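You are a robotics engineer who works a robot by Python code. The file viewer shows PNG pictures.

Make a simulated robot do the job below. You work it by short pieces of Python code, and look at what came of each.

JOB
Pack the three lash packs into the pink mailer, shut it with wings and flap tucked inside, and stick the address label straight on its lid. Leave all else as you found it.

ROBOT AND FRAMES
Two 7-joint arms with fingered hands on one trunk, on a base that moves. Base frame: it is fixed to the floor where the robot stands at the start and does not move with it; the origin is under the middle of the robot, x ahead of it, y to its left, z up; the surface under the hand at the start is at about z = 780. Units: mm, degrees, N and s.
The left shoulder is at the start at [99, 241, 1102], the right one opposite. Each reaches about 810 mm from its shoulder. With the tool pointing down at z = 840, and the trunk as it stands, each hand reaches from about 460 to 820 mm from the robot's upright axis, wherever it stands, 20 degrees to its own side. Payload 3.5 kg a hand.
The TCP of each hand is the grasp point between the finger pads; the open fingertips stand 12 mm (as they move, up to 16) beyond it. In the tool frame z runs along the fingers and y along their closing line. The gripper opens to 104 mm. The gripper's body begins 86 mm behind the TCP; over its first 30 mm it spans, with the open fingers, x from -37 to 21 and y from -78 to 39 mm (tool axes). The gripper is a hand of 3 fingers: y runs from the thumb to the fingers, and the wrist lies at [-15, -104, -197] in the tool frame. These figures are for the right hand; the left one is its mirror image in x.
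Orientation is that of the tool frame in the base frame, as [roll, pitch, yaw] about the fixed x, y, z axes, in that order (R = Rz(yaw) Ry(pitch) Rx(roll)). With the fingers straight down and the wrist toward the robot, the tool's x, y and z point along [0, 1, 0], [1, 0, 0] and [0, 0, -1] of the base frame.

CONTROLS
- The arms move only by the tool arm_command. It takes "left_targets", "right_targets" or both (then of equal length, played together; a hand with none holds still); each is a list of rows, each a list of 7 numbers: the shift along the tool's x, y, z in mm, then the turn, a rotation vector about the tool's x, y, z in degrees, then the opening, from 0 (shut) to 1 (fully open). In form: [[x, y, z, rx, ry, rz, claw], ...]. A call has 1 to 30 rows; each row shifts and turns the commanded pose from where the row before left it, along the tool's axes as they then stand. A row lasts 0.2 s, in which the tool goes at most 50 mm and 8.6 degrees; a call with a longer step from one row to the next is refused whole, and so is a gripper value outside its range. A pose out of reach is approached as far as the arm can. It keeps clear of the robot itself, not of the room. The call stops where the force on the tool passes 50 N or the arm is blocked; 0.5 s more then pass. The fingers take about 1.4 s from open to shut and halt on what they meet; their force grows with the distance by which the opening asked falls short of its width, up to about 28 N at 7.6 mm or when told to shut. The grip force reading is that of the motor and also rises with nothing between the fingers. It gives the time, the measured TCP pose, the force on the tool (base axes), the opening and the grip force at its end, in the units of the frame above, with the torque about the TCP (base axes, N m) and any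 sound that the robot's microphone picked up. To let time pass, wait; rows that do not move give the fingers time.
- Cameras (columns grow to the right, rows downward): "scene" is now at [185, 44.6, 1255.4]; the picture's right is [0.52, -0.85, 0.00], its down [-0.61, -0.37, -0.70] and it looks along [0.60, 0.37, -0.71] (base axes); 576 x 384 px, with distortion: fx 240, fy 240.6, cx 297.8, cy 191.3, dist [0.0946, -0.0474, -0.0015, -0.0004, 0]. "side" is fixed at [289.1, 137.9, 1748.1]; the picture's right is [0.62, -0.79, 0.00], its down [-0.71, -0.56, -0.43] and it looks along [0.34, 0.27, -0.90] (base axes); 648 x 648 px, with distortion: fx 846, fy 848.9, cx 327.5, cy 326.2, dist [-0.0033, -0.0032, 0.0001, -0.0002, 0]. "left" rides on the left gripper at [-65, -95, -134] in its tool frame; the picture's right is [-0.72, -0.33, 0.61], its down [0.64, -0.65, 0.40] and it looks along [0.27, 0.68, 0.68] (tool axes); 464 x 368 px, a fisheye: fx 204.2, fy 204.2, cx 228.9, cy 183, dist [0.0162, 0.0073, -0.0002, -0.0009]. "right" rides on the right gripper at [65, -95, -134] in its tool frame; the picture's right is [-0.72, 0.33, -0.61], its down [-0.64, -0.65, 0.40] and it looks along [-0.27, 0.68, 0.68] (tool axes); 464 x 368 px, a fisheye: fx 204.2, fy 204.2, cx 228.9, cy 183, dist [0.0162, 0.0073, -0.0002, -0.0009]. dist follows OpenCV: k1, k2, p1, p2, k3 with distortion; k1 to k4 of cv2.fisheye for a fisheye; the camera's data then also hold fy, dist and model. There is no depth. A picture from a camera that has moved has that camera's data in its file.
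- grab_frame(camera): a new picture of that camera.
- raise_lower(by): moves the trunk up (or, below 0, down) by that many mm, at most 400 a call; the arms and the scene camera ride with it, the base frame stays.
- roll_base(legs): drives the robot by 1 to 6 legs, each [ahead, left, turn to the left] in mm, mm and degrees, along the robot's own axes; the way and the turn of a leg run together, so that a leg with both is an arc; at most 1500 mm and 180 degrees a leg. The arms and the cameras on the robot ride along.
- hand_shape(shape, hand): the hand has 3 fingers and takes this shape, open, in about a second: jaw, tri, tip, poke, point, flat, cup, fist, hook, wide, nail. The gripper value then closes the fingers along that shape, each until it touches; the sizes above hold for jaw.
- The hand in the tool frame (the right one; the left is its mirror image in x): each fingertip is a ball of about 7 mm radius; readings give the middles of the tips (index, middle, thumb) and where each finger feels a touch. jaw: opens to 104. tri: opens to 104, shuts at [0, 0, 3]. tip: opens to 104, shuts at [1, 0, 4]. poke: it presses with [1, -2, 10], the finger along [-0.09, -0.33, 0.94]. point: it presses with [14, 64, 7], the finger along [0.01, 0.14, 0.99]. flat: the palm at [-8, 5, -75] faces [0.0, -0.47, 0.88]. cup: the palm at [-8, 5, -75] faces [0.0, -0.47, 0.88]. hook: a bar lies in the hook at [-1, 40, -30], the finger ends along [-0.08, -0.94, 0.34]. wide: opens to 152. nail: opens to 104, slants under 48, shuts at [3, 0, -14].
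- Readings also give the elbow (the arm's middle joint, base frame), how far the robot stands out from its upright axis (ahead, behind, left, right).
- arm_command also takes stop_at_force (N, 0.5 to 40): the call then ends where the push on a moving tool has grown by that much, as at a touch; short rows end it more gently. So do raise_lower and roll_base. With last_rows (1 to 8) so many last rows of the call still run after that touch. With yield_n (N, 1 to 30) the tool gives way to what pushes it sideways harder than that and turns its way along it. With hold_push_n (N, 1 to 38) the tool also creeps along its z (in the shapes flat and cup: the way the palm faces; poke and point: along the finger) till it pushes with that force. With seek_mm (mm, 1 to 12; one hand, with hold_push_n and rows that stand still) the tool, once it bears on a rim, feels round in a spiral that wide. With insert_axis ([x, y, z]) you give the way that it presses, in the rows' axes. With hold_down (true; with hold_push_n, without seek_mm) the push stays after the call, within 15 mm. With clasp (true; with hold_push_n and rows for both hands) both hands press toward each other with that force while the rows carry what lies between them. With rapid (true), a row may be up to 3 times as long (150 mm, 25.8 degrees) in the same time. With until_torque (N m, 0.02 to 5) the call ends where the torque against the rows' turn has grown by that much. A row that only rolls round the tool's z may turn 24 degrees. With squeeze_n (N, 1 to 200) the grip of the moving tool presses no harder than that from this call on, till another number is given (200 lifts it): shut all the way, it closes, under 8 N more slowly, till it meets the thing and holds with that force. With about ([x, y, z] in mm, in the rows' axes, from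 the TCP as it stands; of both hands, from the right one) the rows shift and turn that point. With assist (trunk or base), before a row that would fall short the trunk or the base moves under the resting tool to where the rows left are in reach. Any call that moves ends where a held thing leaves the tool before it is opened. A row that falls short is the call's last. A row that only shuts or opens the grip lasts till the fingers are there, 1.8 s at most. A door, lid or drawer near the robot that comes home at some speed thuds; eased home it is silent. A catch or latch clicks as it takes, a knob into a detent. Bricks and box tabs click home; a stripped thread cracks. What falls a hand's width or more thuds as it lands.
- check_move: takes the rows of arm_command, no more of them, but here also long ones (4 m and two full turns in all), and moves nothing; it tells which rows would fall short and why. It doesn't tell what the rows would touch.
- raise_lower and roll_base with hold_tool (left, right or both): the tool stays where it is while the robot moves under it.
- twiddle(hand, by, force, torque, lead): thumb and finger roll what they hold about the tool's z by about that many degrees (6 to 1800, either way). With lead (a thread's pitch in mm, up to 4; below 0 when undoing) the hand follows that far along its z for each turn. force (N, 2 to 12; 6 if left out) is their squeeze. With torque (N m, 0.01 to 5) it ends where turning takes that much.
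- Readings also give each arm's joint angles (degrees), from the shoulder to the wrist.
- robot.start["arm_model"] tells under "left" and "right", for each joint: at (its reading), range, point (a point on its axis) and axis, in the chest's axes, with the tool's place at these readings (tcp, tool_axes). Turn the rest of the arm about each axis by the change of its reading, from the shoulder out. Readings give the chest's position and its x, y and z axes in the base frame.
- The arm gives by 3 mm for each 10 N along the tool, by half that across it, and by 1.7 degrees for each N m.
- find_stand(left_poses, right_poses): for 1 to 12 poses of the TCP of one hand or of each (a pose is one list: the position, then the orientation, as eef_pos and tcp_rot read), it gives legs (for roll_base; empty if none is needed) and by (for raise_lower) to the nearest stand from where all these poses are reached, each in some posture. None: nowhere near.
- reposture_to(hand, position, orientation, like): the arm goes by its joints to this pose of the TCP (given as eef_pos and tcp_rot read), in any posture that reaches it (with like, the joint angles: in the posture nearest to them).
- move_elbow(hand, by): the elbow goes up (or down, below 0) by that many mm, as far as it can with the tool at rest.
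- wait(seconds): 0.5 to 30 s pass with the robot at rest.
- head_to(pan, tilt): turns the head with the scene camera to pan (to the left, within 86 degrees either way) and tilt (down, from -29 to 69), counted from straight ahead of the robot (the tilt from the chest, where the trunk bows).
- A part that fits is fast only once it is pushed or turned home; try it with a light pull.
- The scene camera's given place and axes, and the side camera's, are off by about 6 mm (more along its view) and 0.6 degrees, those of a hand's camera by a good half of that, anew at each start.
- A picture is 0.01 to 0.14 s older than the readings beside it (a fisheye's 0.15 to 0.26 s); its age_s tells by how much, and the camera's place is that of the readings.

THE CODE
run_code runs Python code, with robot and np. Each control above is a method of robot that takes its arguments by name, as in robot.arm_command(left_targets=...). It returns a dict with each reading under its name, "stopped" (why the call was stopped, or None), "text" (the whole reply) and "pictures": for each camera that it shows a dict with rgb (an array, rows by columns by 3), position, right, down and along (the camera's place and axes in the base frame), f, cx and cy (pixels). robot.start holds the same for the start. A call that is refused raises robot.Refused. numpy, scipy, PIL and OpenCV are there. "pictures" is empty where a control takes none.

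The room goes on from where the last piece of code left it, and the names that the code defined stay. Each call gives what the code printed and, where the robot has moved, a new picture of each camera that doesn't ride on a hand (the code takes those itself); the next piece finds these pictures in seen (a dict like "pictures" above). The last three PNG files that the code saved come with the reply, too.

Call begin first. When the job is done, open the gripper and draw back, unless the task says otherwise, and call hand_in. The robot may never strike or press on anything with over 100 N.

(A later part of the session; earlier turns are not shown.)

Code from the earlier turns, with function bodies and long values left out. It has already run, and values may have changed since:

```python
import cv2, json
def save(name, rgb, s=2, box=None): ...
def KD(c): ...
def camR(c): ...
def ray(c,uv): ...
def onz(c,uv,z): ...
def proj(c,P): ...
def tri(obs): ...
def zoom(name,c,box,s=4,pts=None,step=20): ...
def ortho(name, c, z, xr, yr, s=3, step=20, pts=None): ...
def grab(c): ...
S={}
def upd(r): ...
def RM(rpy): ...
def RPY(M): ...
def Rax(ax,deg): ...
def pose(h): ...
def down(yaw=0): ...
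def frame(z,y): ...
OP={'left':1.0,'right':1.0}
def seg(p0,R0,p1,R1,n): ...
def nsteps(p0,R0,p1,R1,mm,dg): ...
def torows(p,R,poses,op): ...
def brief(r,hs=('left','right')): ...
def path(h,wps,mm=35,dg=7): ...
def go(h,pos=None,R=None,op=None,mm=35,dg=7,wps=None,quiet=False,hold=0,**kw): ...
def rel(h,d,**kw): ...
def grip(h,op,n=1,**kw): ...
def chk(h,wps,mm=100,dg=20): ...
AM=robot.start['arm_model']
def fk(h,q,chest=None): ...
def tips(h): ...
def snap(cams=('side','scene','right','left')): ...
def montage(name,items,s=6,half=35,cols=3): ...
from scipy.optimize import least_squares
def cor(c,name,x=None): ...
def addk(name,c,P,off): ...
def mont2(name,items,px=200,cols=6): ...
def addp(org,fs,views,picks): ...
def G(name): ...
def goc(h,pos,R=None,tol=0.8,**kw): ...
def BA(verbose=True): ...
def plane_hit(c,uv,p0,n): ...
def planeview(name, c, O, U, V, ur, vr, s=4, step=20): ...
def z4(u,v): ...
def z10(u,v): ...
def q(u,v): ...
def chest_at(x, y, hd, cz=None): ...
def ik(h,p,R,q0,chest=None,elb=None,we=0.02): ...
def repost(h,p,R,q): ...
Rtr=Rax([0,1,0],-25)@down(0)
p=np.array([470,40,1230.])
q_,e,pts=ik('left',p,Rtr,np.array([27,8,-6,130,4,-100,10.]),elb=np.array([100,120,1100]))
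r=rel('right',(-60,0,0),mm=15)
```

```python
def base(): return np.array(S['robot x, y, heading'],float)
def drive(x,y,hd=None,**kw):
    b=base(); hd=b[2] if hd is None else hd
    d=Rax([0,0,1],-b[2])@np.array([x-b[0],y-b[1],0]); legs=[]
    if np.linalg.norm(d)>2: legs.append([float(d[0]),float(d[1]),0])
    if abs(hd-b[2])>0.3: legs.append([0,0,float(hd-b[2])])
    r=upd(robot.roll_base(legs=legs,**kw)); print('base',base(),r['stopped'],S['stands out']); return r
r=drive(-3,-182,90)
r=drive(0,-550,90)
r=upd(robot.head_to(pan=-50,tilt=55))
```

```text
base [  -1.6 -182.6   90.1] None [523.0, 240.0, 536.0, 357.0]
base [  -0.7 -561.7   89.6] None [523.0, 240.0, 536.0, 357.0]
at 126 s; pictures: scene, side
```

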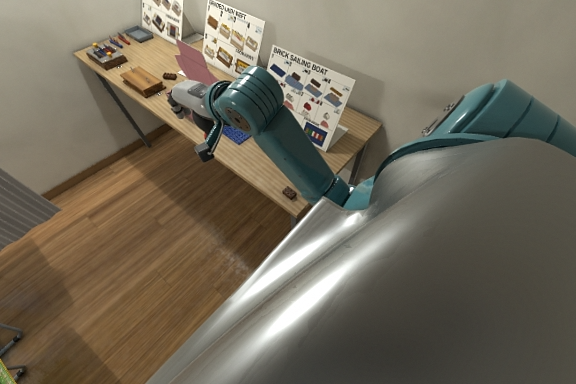

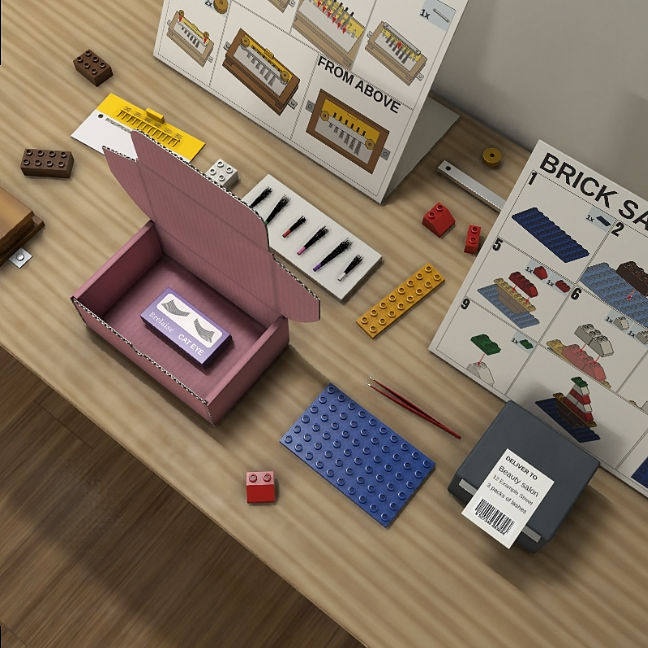

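```python
r=drive(300,-555,90)
if not r['stopped']: r=drive(590,-550,90)
brief(r)
r=upd(robot.head_to(pan=-20,tilt=45))
sc9=G('scene'); save('s.png',sc9['rgb'],2.5)
r4=G('right'); save('r.png',r4['rgb'],2.5)
```

```text
base [ 292.2 -553.3   90. ] None [524.0, 240.0, 535.0, 358.0]
base [ 596.1 -550.6   89.3] None [524.0, 240.0, 535.0, 358.0]
t=130.8 stop=None
 left p=[378.7, -77.2, 1230.3] rpy=[155.1, -0.2, 178.9] F=[-0.1, -0.3, -0.4] T=[0.01, -0.01, -0.01] gap=57.4 gf=0.0
   q=[35.7, 50.7, -40.5, 134.9, 13.5, -80.0, 57.8] elbow=[133.9, -384.2, 1269.6]
 right p=[816.9, -85.6, 1228.6] rpy=[154.9, -0.1, 179.2] F=[-0.2, -0.1, 0.3] T=[0.01, 0.04, 0.01] gap=60.7 gf=0.0
   q=[15.7, 12.2, -7.8, 135.6, 2.1, -87.1, 14.2] elbow=[894.1, -426.8, 1145.2]
at 132 s; pictures: scene, side, s.png, r.png
```

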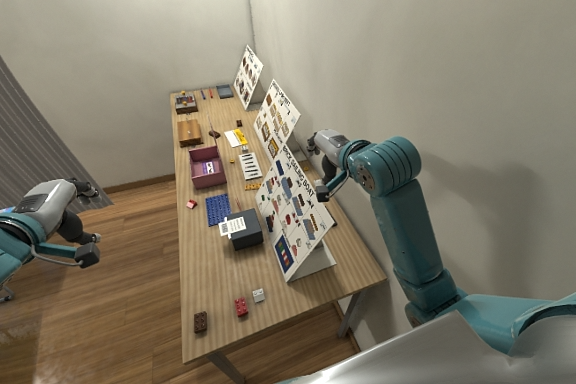

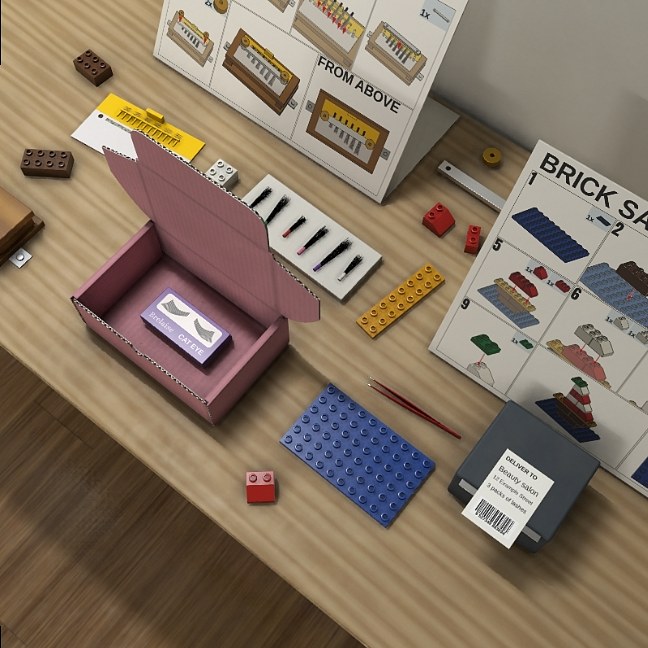

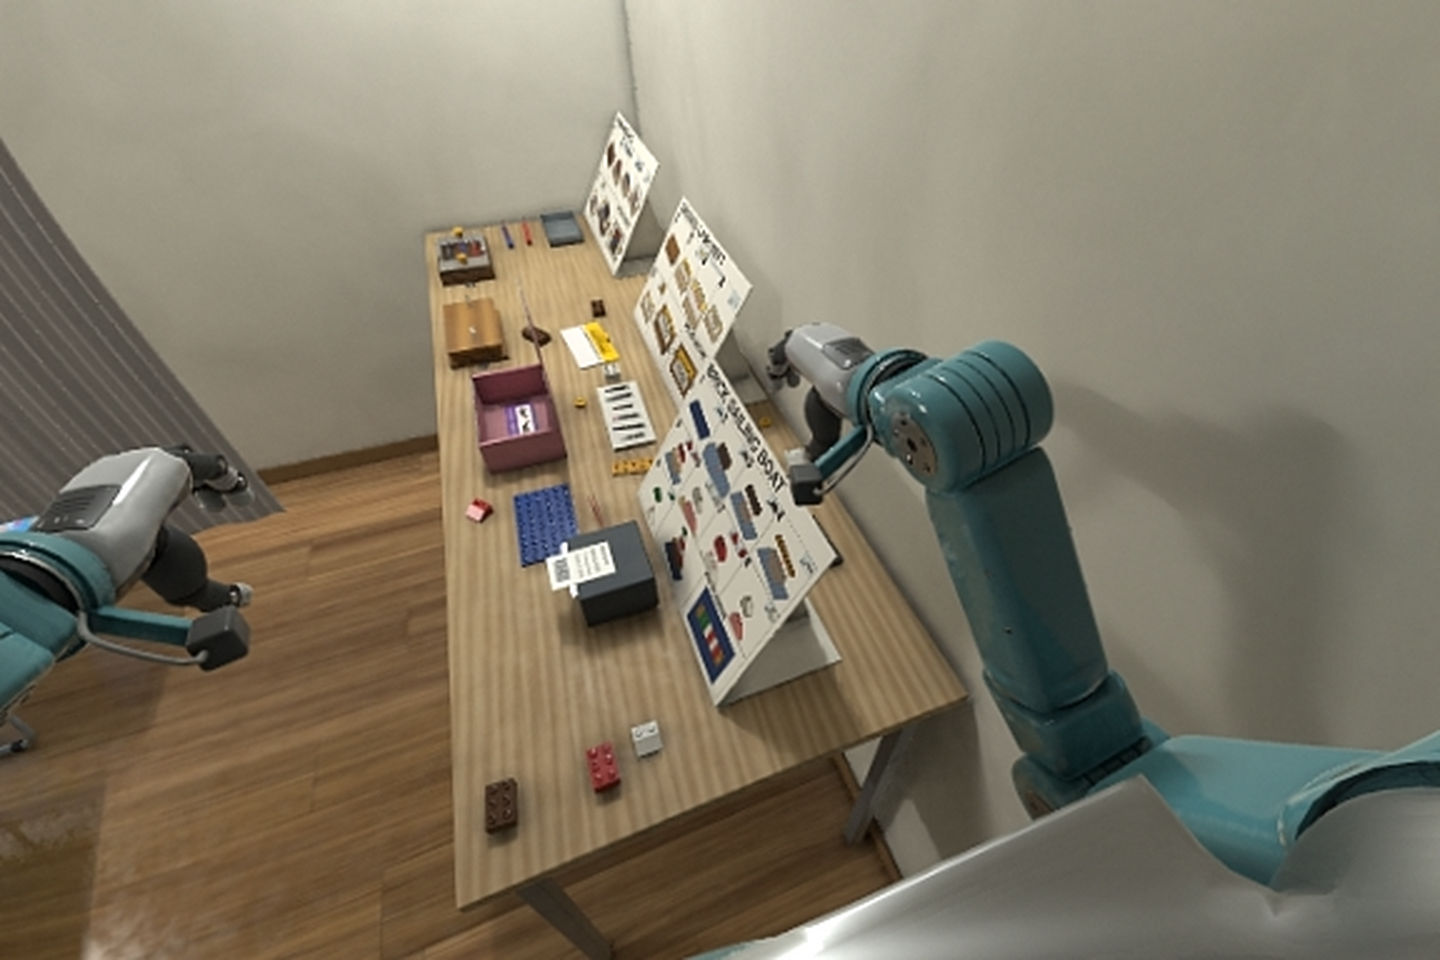

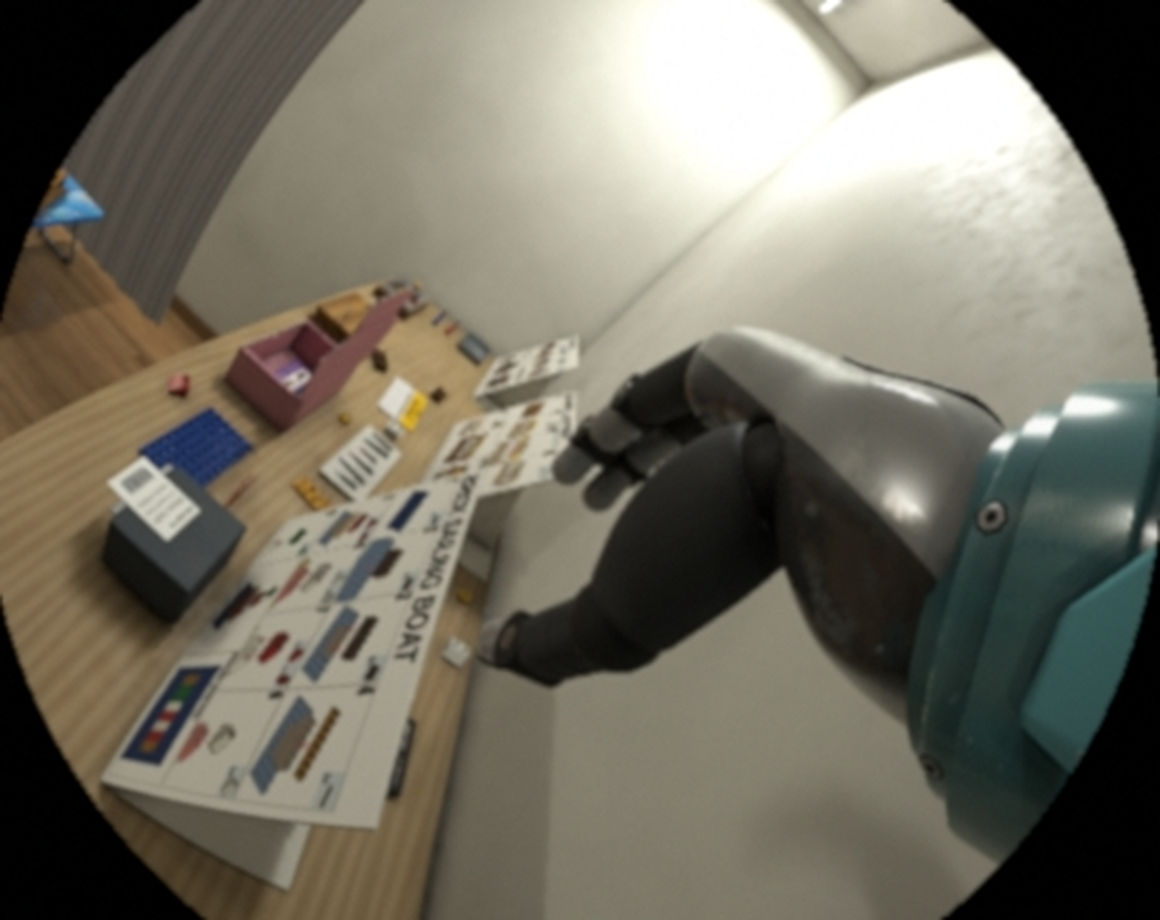

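```python
chk('right',[((920,0,1150),down(85))])
r=go('right',(870,-40,1190),Rax([0,0,1],85)@Rax([0,1,0],-12)@down(0),mm=25); print(S['stands out'])
if S['right_elbow'][0]<940: r=go('right',(920,0,1150),down(85),mm=25); print(S['stands out'])
r5=G('right'); save('r.png',r5['rgb'],2.5)
ortho('b.png',r5,791,(840,1060),(-100,300),3,20)
```

```text
every row is in reach
right fingertips at the last pose, as now bent (base frame): [[918.0, 38.0, 1147.0], [935.0, 37.0, 1147.0], [917.0, -37.0, 1148.0]]
t=133.4 stop=None
 right p=[871.4, -40.6, 1192.0] rpy=[167.9, 0.2, 175.1] F=[-0.4, -1.2, 0.5] T=[0.05, 0.03, 0.04] gap=60.7 gf=0.0
   q=[25.2, 14.6, -2.9, 116.9, 8.7, -91.3, 11.6] elbow=[908.7, -385.0, 1169.0]
   right joints allow a turn about the tool's z of: [110.0, -210.0]
   err [ 1.4 -0.6  2. ] 0.2 deg
[576.0, 240.0, 536.0, 373.0]
t=134.7 stop=None
 right p=[918.0, 0.7, 1148.4] rpy=[-179.7, -0.3, 174.9] F=[0.1, 0.6, 0.0] T=[-0.01, -0.03, -0.01] gap=60.7 gf=0.1
   q=[35.4, 17.2, -1.3, 92.5, 14.7, -89.8, 5.7] elbow=[926.2, -345.2, 1204.0]
   right joints allow a turn about the tool's z of: [120.0, -90.0]
   err [-2.   0.7 -1.6] 0.4 deg
[627.0, 240.0, 535.0, 386.0]
at 135 s; pictures: scene, side, r.png, b.png
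```

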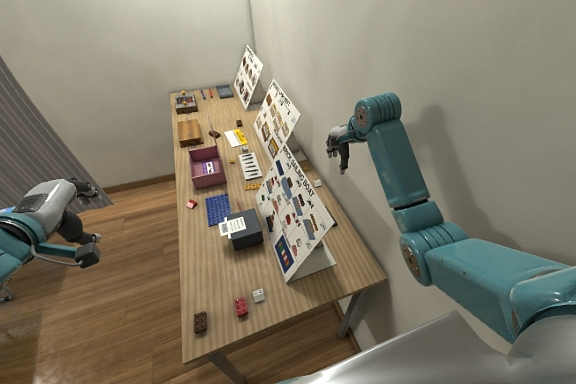

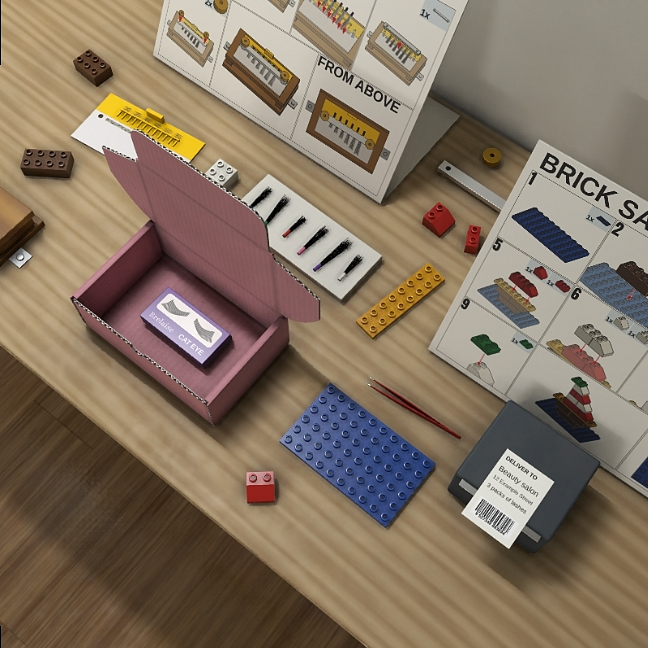

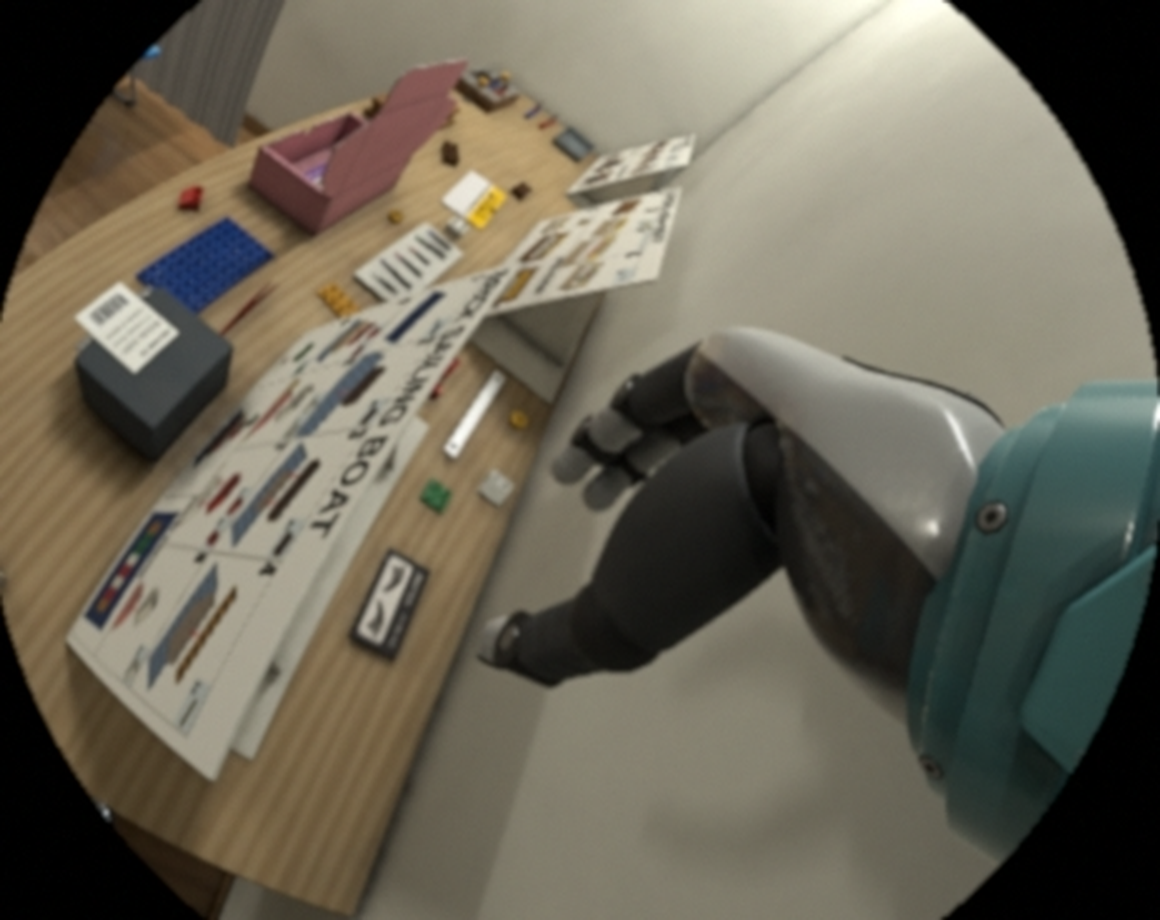

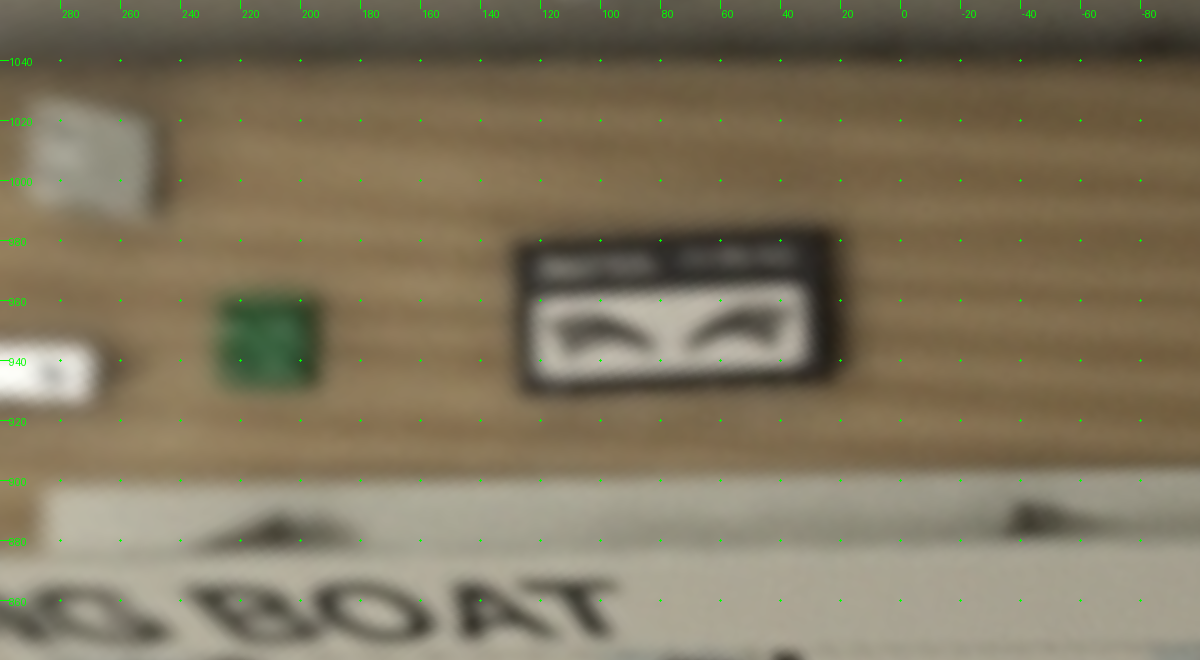

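```python
def Rroll(yaw,a):  # lean wrist to the hand's left (+x tool) by a
    R=down(yaw); return Rax(R[:,1],-a)@R
print(Rroll(92,7)@np.array([-15,-104,-197]),Rroll(92,7)@np.array([70,-108,-147]))
for by,cz in((-550,1230),(-520,1230),(-520,1280)):
    ch=chest_at(596,by,89.3,cz); q0=np.array(S['right_joint angles']); print(by,cz)
    for P,a in(((995,70,1100),7),((995,70,900),7),((995,70,850),7),((956,76,793),2)):
        q0,e,pts=ik('right',np.array(P),Rroll(92,a),q0,ch,elb=np.array([920,-300,900]),we=np.array([0.02,0.002,0.002]))
        print(P,q0,'%.1f'%e,pts[3],pts[5])
```

```text
[  -5.5 -104.3  197.4] [ -83.6 -111.   137.4]
-550 1230
(995, 70, 1100) [  66.4   14.4   10.4   79.3    5.5 -102.8  -20.2] 0.0 [ 920.4 -224.4 1103.6] [ 989.5  -34.7 1297.5]
(995, 70, 900) [ 43.9  14.5   9.4  74.9  10.8 -76.4 -18.4] 0.0 [ 919.9 -292.  1011.9] [ 989.5  -34.7 1097.5]
(995, 70, 850) [ 41.3  14.4   8.5  68.9  11.7 -67.7 -18.7] 0.0 [ 918.8 -301.9 1002.9] [ 989.5  -34.7 1047.5]
(956, 76, 793) [ 40.8  15.4  -0.1  58.8  18.6 -56.8 -12.8] 0.0 [ 919.8 -303.7 1001.7] [967.7 -28.1 990.6]
-520 1230
(995, 70, 1100) [  62.4   14.2   12.5   88.7    5.8 -108.4  -20.9] 0.0 [ 920.5 -203.8 1085.4] [ 989.5  -34.7 1297.5]
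(995, 70, 900) [ 38.1  14.4  11.4  84.5  11.6 -80.5 -18.3] 0.0 [ 919.9 -284.9  993.1] [ 989.5  -34.7 1097.5]
(995, 70, 850) [ 34.9  14.5  10.2  78.9  12.6 -71.7 -18.3] 0.0 [ 919.8 -298.2  983.8] [ 989.5  -34.7 1047.5]
(956, 76, 793) [ 33.6  15.2   3.   70.1  17.8 -61.2 -12.3] 0.0 [ 919.8 -303.7  980.2] [967.7 -28.1 990.6]
-520 1280
(995, 70, 1100) [  54.7   14.3   12.1   87.2    7.4 -101.   -19.9] 0.0 [ 920.3 -230.3 1109.7] [ 989.5  -34.7 1297.5]
(995, 70, 900) [ 35.3  14.6   9.5  75.6  12.4 -70.3 -18.3] 0.0 [ 919.7 -299.7 1040.2] [ 989.5  -34.7 1097.5]
(995, 70, 850) [ 33.9  14.8   7.9  67.6  13.5 -60.8 -18.7] 0.0 [ 919.7 -305.6 1036.1] [ 989.5  -34.7 1047.5]
(956, 76, 793) [ 35.3  15.6  -1.3  54.7  20.5 -48.8 -13.9] 0.0 [ 919.6 -299.3 1040.4] [967.7 -28.1 990.6]
at 135 s; pictures: none, as the robot has not moved
```

```python
r=go('right',(940,40,1110),Rroll(90,3),mm=20); print(S['stands out'])
r=upd(robot.hand_shape(shape='wide',hand='right')); OP['right']=1.0; print(S['right_fingertips'],S['right_finger_gap'])
for k in range(2):
    r=upd(robot.raise_lower(by=-95,hold_tool='right')); brief(r,('right',)); print(S['stands out'],S['chest position'])
    if S['right_elbow'][0]>955: break
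r=upd(robot.head_to(pan=-35,tilt=35))
sc10=G('scene'); save('s.png',sc10['rgb'],2.5)
```

```text
t=135.6 stop=None
 right p=[941.3, 39.6, 1109.9] rpy=[179.8, 3.2, 179.7] F=[0.4, -0.6, 0.1] T=[-0.04, -0.02, 0.02] gap=60.7 gf=0.1
   q=[39.3, 18.3, -3.4, 76.7, 16.4, -77.3, -2.8] elbow=[930.9, -328.0, 1218.6]
   right joints allow a turn about the tool's z of: [90.0, -60.0]
   err [ 1.3 -0.4 -0.1] 0.4 deg
[665.0, 240.0, 535.0, 397.0]
[[5.6, 81.4, -14.4], [-11.0, 79.2, -11.4], [0.0, -82.6, -14.0]] 150.3
t=138.7 stop=None
 right p=[941.4, 39.9, 1110.4] rpy=[179.7, 3.2, 179.6] F=[0.0, -0.2, 0.1] T=[0.01, 0.03, 0.01] gap=151.7 gf=0.1
   q=[48.2, 20.1, -2.8, 85.2, 17.9, -92.6, -1.3] elbow=[938.7, -297.7, 1154.7]
[693.0, 240.0, 486.0, 403.0] [592.4, -535.3, 1331.4]
t=140.8 stop=None
 right p=[941.5, 39.9, 1112.9] rpy=[179.5, 3.2, 179.8] F=[-1.0, -0.8, 0.4] T=[0.04, 0.01, 0.03] gap=151.7 gf=0.1
   q=[61.7, 21.3, -2.7, 89.6, 19.6, -106.9, -0.4] elbow=[942.3, -251.7, 1100.4]
[693.0, 240.0, 442.0, 408.0] [592.5, -515.3, 1237.0]
at 142 s; pictures: scene, side, s.png
```

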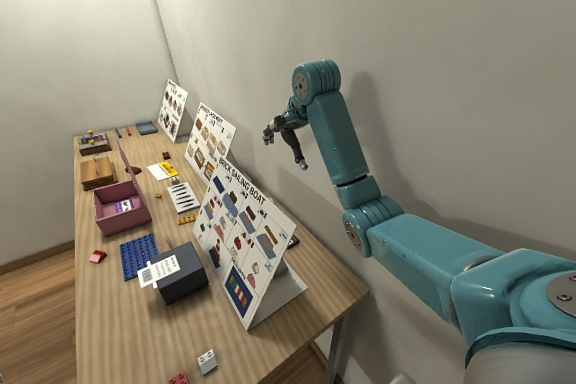

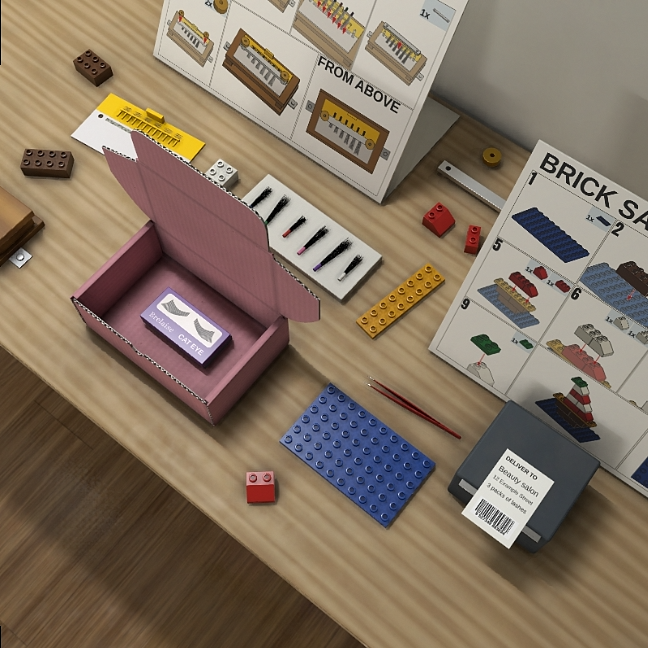

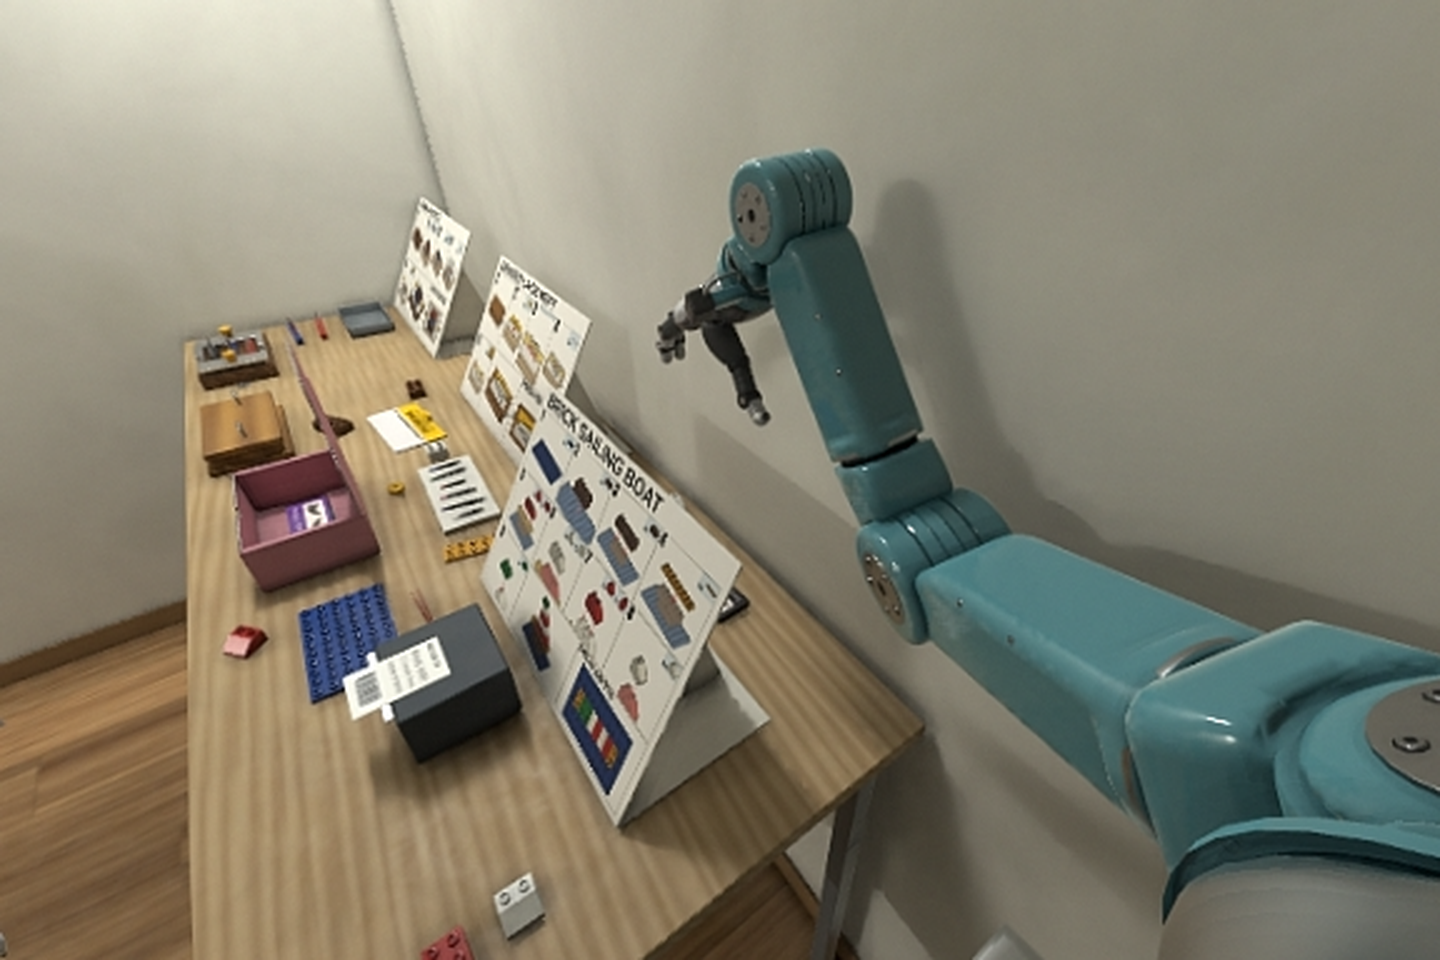

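```python
r=upd(robot.move_elbow(hand='right',by=-10)); brief(r,('right',)); print(S['stands out'])
r=grip('right',0.83); print(S['right_fingertips'])
r=go('right',(985,60,1020),Rroll(91,7),mm=15,stop_at_force=6); print(S['stands out'])
if not r['stopped'] and S['right_elbow'][0]<965:
    r=go('right',(985,65,945),Rroll(91,7),mm=15,stop_at_force=6); print(S['stands out'])
r6=G('right'); save('r.png',r6['rgb'],2.5)
sc10=G('scene'); zoom('s.png',sc10,(180,100,420,330),5)
```

```text
t=142.8 stop=None
 right p=[941.3, 38.7, 1111.4] rpy=[179.7, 3.2, 179.7] F=[1.0, 0.8, 0.4] T=[0.02, 0.03, 0.0] gap=151.7 gf=0.1
   q=[61.8, 15.2, 3.9, 89.6, 11.4, -108.8, -7.1] elbow=[917.5, -241.1, 1092.7]
[693.0, 240.0, 442.0, 389.0]
t=144.6 stop=None
 right p=[941.2, 38.9, 1111.3] rpy=[179.7, 3.2, 179.6] F=[-0.4, -0.2, 0.0] T=[-0.01, -0.01, 0.01] gap=125.9 gf=0.1
   q=[61.8, 15.2, 3.8, 89.5, 11.4, -108.8, -7.1] elbow=[917.5, -241.1, 1092.7]
   left_mean force: [0.06, -0.01, 0.16]
   right_mean force: [-0.13, -0.06, -0.22]
   right joints allow a turn about the tool's z of: [120.0, -80.0]
[[6.2, 68.4, -2.9], [-11.2, 67.8, -2.5], [-0.1, -69.0, -4.5]]
t=149.3 stop=None
 right p=[984.7, 60.9, 1021.2] rpy=[-179.8, 6.8, -178.7] F=[0.2, 0.7, -0.9] T=[-0.01, 0.01, 0.01] gap=124.9 gf=0.1
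   q=[53.3, 18.2, 5.0, 81.4, 12.6, -92.8, -13.2] elbow=[932.4, -269.3, 1059.4]
   right joints allow a turn about the tool's z of: [110.0, -60.0]
   err [-0.3  0.9  1.2] 0.4 deg
[703.0, 240.0, 443.0, 426.0]
t=152.7 stop=None
 right p=[987.0, 65.2, 944.8] rpy=[179.8, 7.0, -178.7] F=[-0.3, 0.5, -0.4] T=[0.05, 0.0, -0.02] gap=124.9 gf=0.2
   q=[46.2, 16.3, 6.4, 77.2, 11.4, -81.3, -14.8] elbow=[923.8, -293.3, 1029.9]
   right joints allow a turn about the tool's z of: [100.0, -60.0]
   err [ 2.   0.2 -0.2] 0.4 deg
[707.0, 240.0, 443.0, 427.0]
at 153 s; pictures: scene, side, r.png, s.png
```

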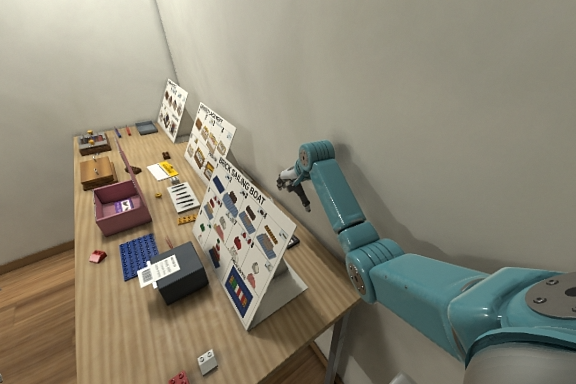

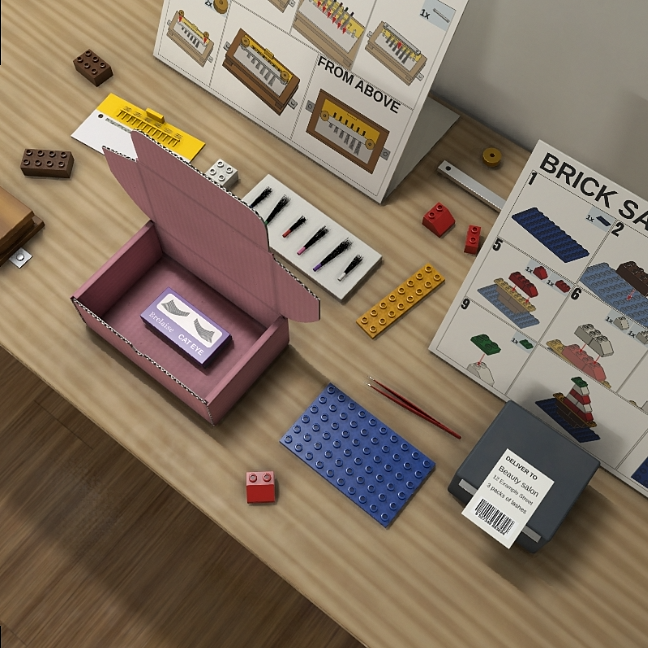

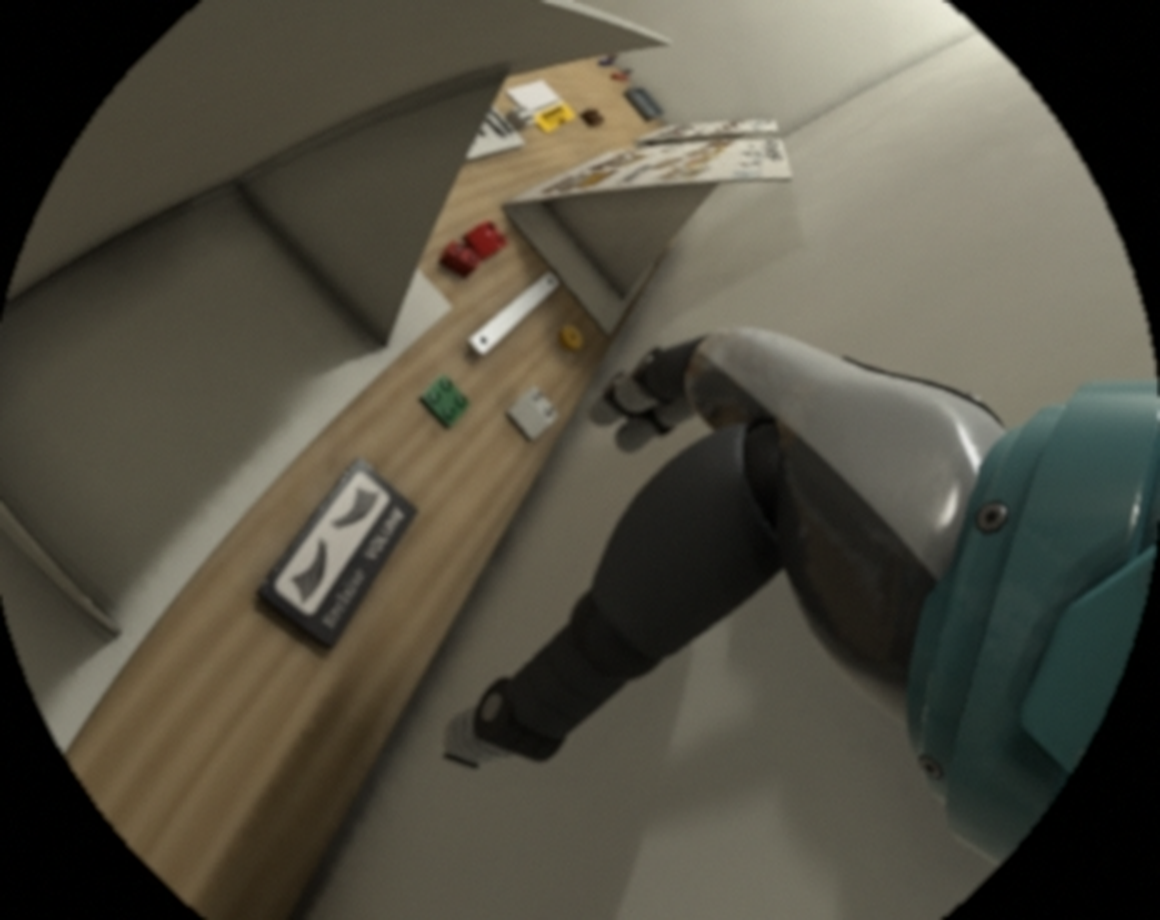

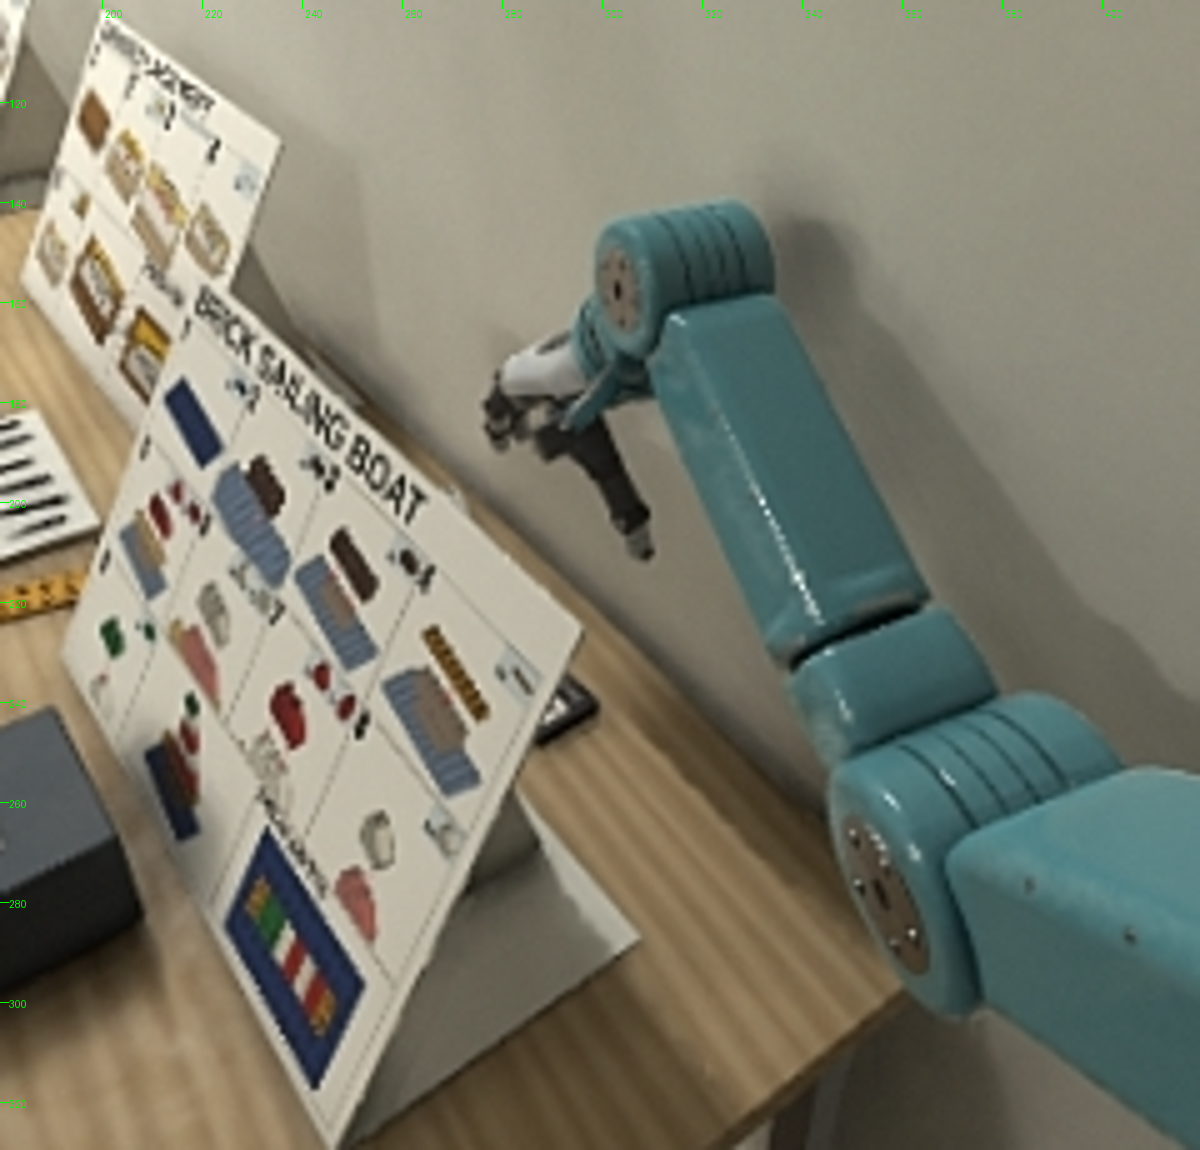

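```python
a=onz(r6,q(387,345),782); b=onz(r6,q(118,634),782); print(a,b)
print(plane_hit(r6,q(510,68),a,(0,1,0)), plane_hit(r6,q(3,503),b,(0,1,0)))
print('top edge',plane_hit(r6,q(668,42),(0,295.5,0),(0,1,0)),plane_hit(r6,q(548,3),(0,0,1046),(0,0,1)))
ortho('b.png',r6,791,(880,1060),(-60,200),4,20)
print(r6['position'])
```

```text
[888.5 215.5 782. ] [891.6 -38.5 782. ]
[829.1 215.5 982.1] [760.6 -38.5 665.2]
top edge [ 856.7  295.5 1040.3] [ 870.8   76.8 1046. ]
[ 911.5  -32.  1067.7]
at 153 s; pictures: b.png
```

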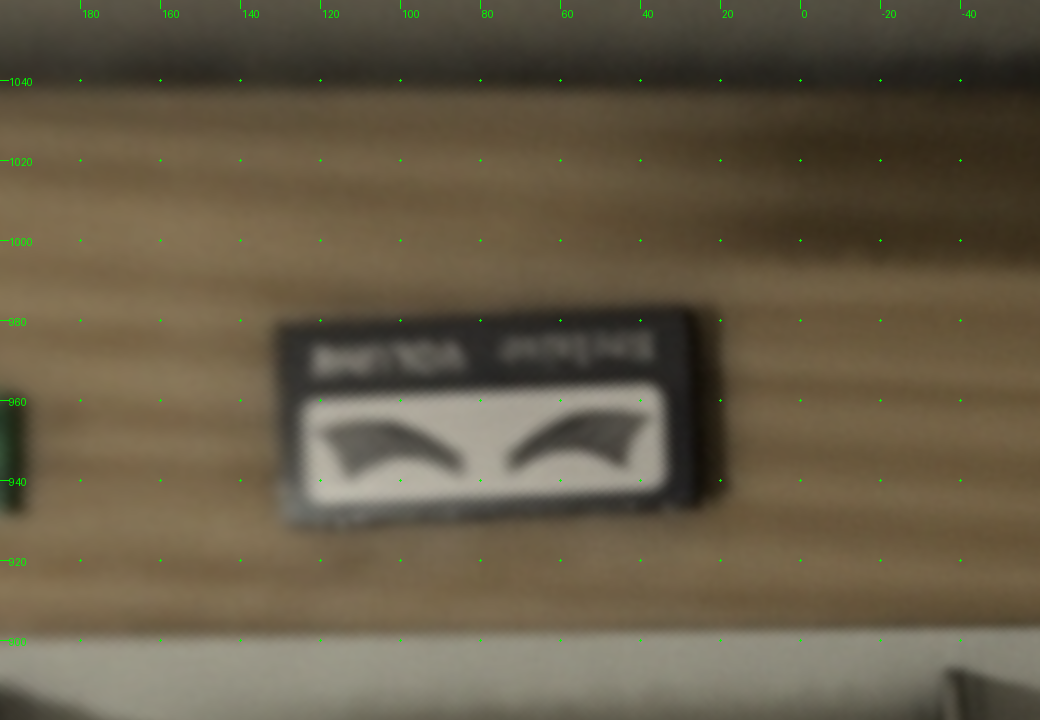

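```python
Rb=Rroll(92.3,-1.5)
r=go('right',wps=[((978,72,880),Rroll(92,4)),((960,78.5,825),Rb)],mm=12,dg=2,stop_at_force=6); print(S['stands out'])
r=grip('right',0.68); print(S['right_fingertips'])
r=grip('right',0.79); print(S['right_fingertips'])
r=goc('right',(960,78.5,808),Rb,mm=8,stop_at_force=5)
c=G('right'); save('r.png',c['rgb'],2.5)
ortho('b.png',c,791,(880,1060),(-60,200),4,20,pts=tips('right'))
```

```text
t=158.1 stop=None
 right p=[959.0, 78.3, 824.7] rpy=[-179.8, -1.4, -177.9] F=[0.5, -0.2, -1.1] T=[0.0, 0.02, 0.03] gap=124.9 gf=0.0
   q=[44.4, 13.2, 8.4, 55.7, 17.8, -61.0, -19.3] elbow=[909.1, -293.3, 1022.9]
   right joints allow a turn about the tool's z of: [80.0, -30.0]
   err [-1.  -0.2 -0.3] 0.3 deg
[720.0, 240.0, 443.0, 432.0]
t=159.6 stop=None
 right p=[958.9, 78.3, 825.0] rpy=[-179.8, -1.3, -177.9] F=[-0.2, 0.3, 0.8] T=[0.01, 0.02, -0.01] gap=97.9 gf=0.0
   q=[44.4, 13.2, 8.4, 55.8, 17.8, -61.0, -19.3] elbow=[909.1, -293.3, 1022.9]
   left_mean force: [-0.21, 0.07, -0.11]
   right_mean force: [0.18, -0.11, -0.09]
   right joints allow a turn about the tool's z of: [80.0, -30.0]
[[5.5, 54.0, 4.0], [-11.3, 57.2, 3.8], [-0.2, -57.7, 1.9]]
t=160.7 stop=None
 right p=[959.0, 78.3, 825.0] rpy=[-179.8, -1.3, -177.9] F=[-0.2, 1.2, -0.4] T=[-0.03, -0.02, 0.0] gap=115.2 gf=0.1
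   q=[44.4, 13.2, 8.4, 55.8, 17.8, -61.0, -19.3] elbow=[909.1, -293.3, 1022.9]
   left_mean force: [-0.11, -0.12, 0.2]
   right_mean force: [-0.31, 0.01, -0.16]
   right joints allow a turn about the tool's z of: [80.0, -30.0]
[[6.2, 65.7, -0.1], [-11.3, 68.1, -0.8], [1.4, -68.3, -3.0]]
t=162.6 stop=None
 right p=[959.2, 78.1, 807.0] rpy=[179.6, -1.4, -177.5] F=[0.6, -0.4, 0.1] T=[0.02, -0.01, 0.0] gap=115.3 gf=0.0
   q=[44.6, 13.2, 8.5, 51.8, 19.0, -57.1, -21.2] elbow=[908.1, -295.5, 1024.4]
   right joints allow a turn about the tool's z of: [70.0, -20.0]
at 163 s; pictures: scene, side, r.png, b.png
```

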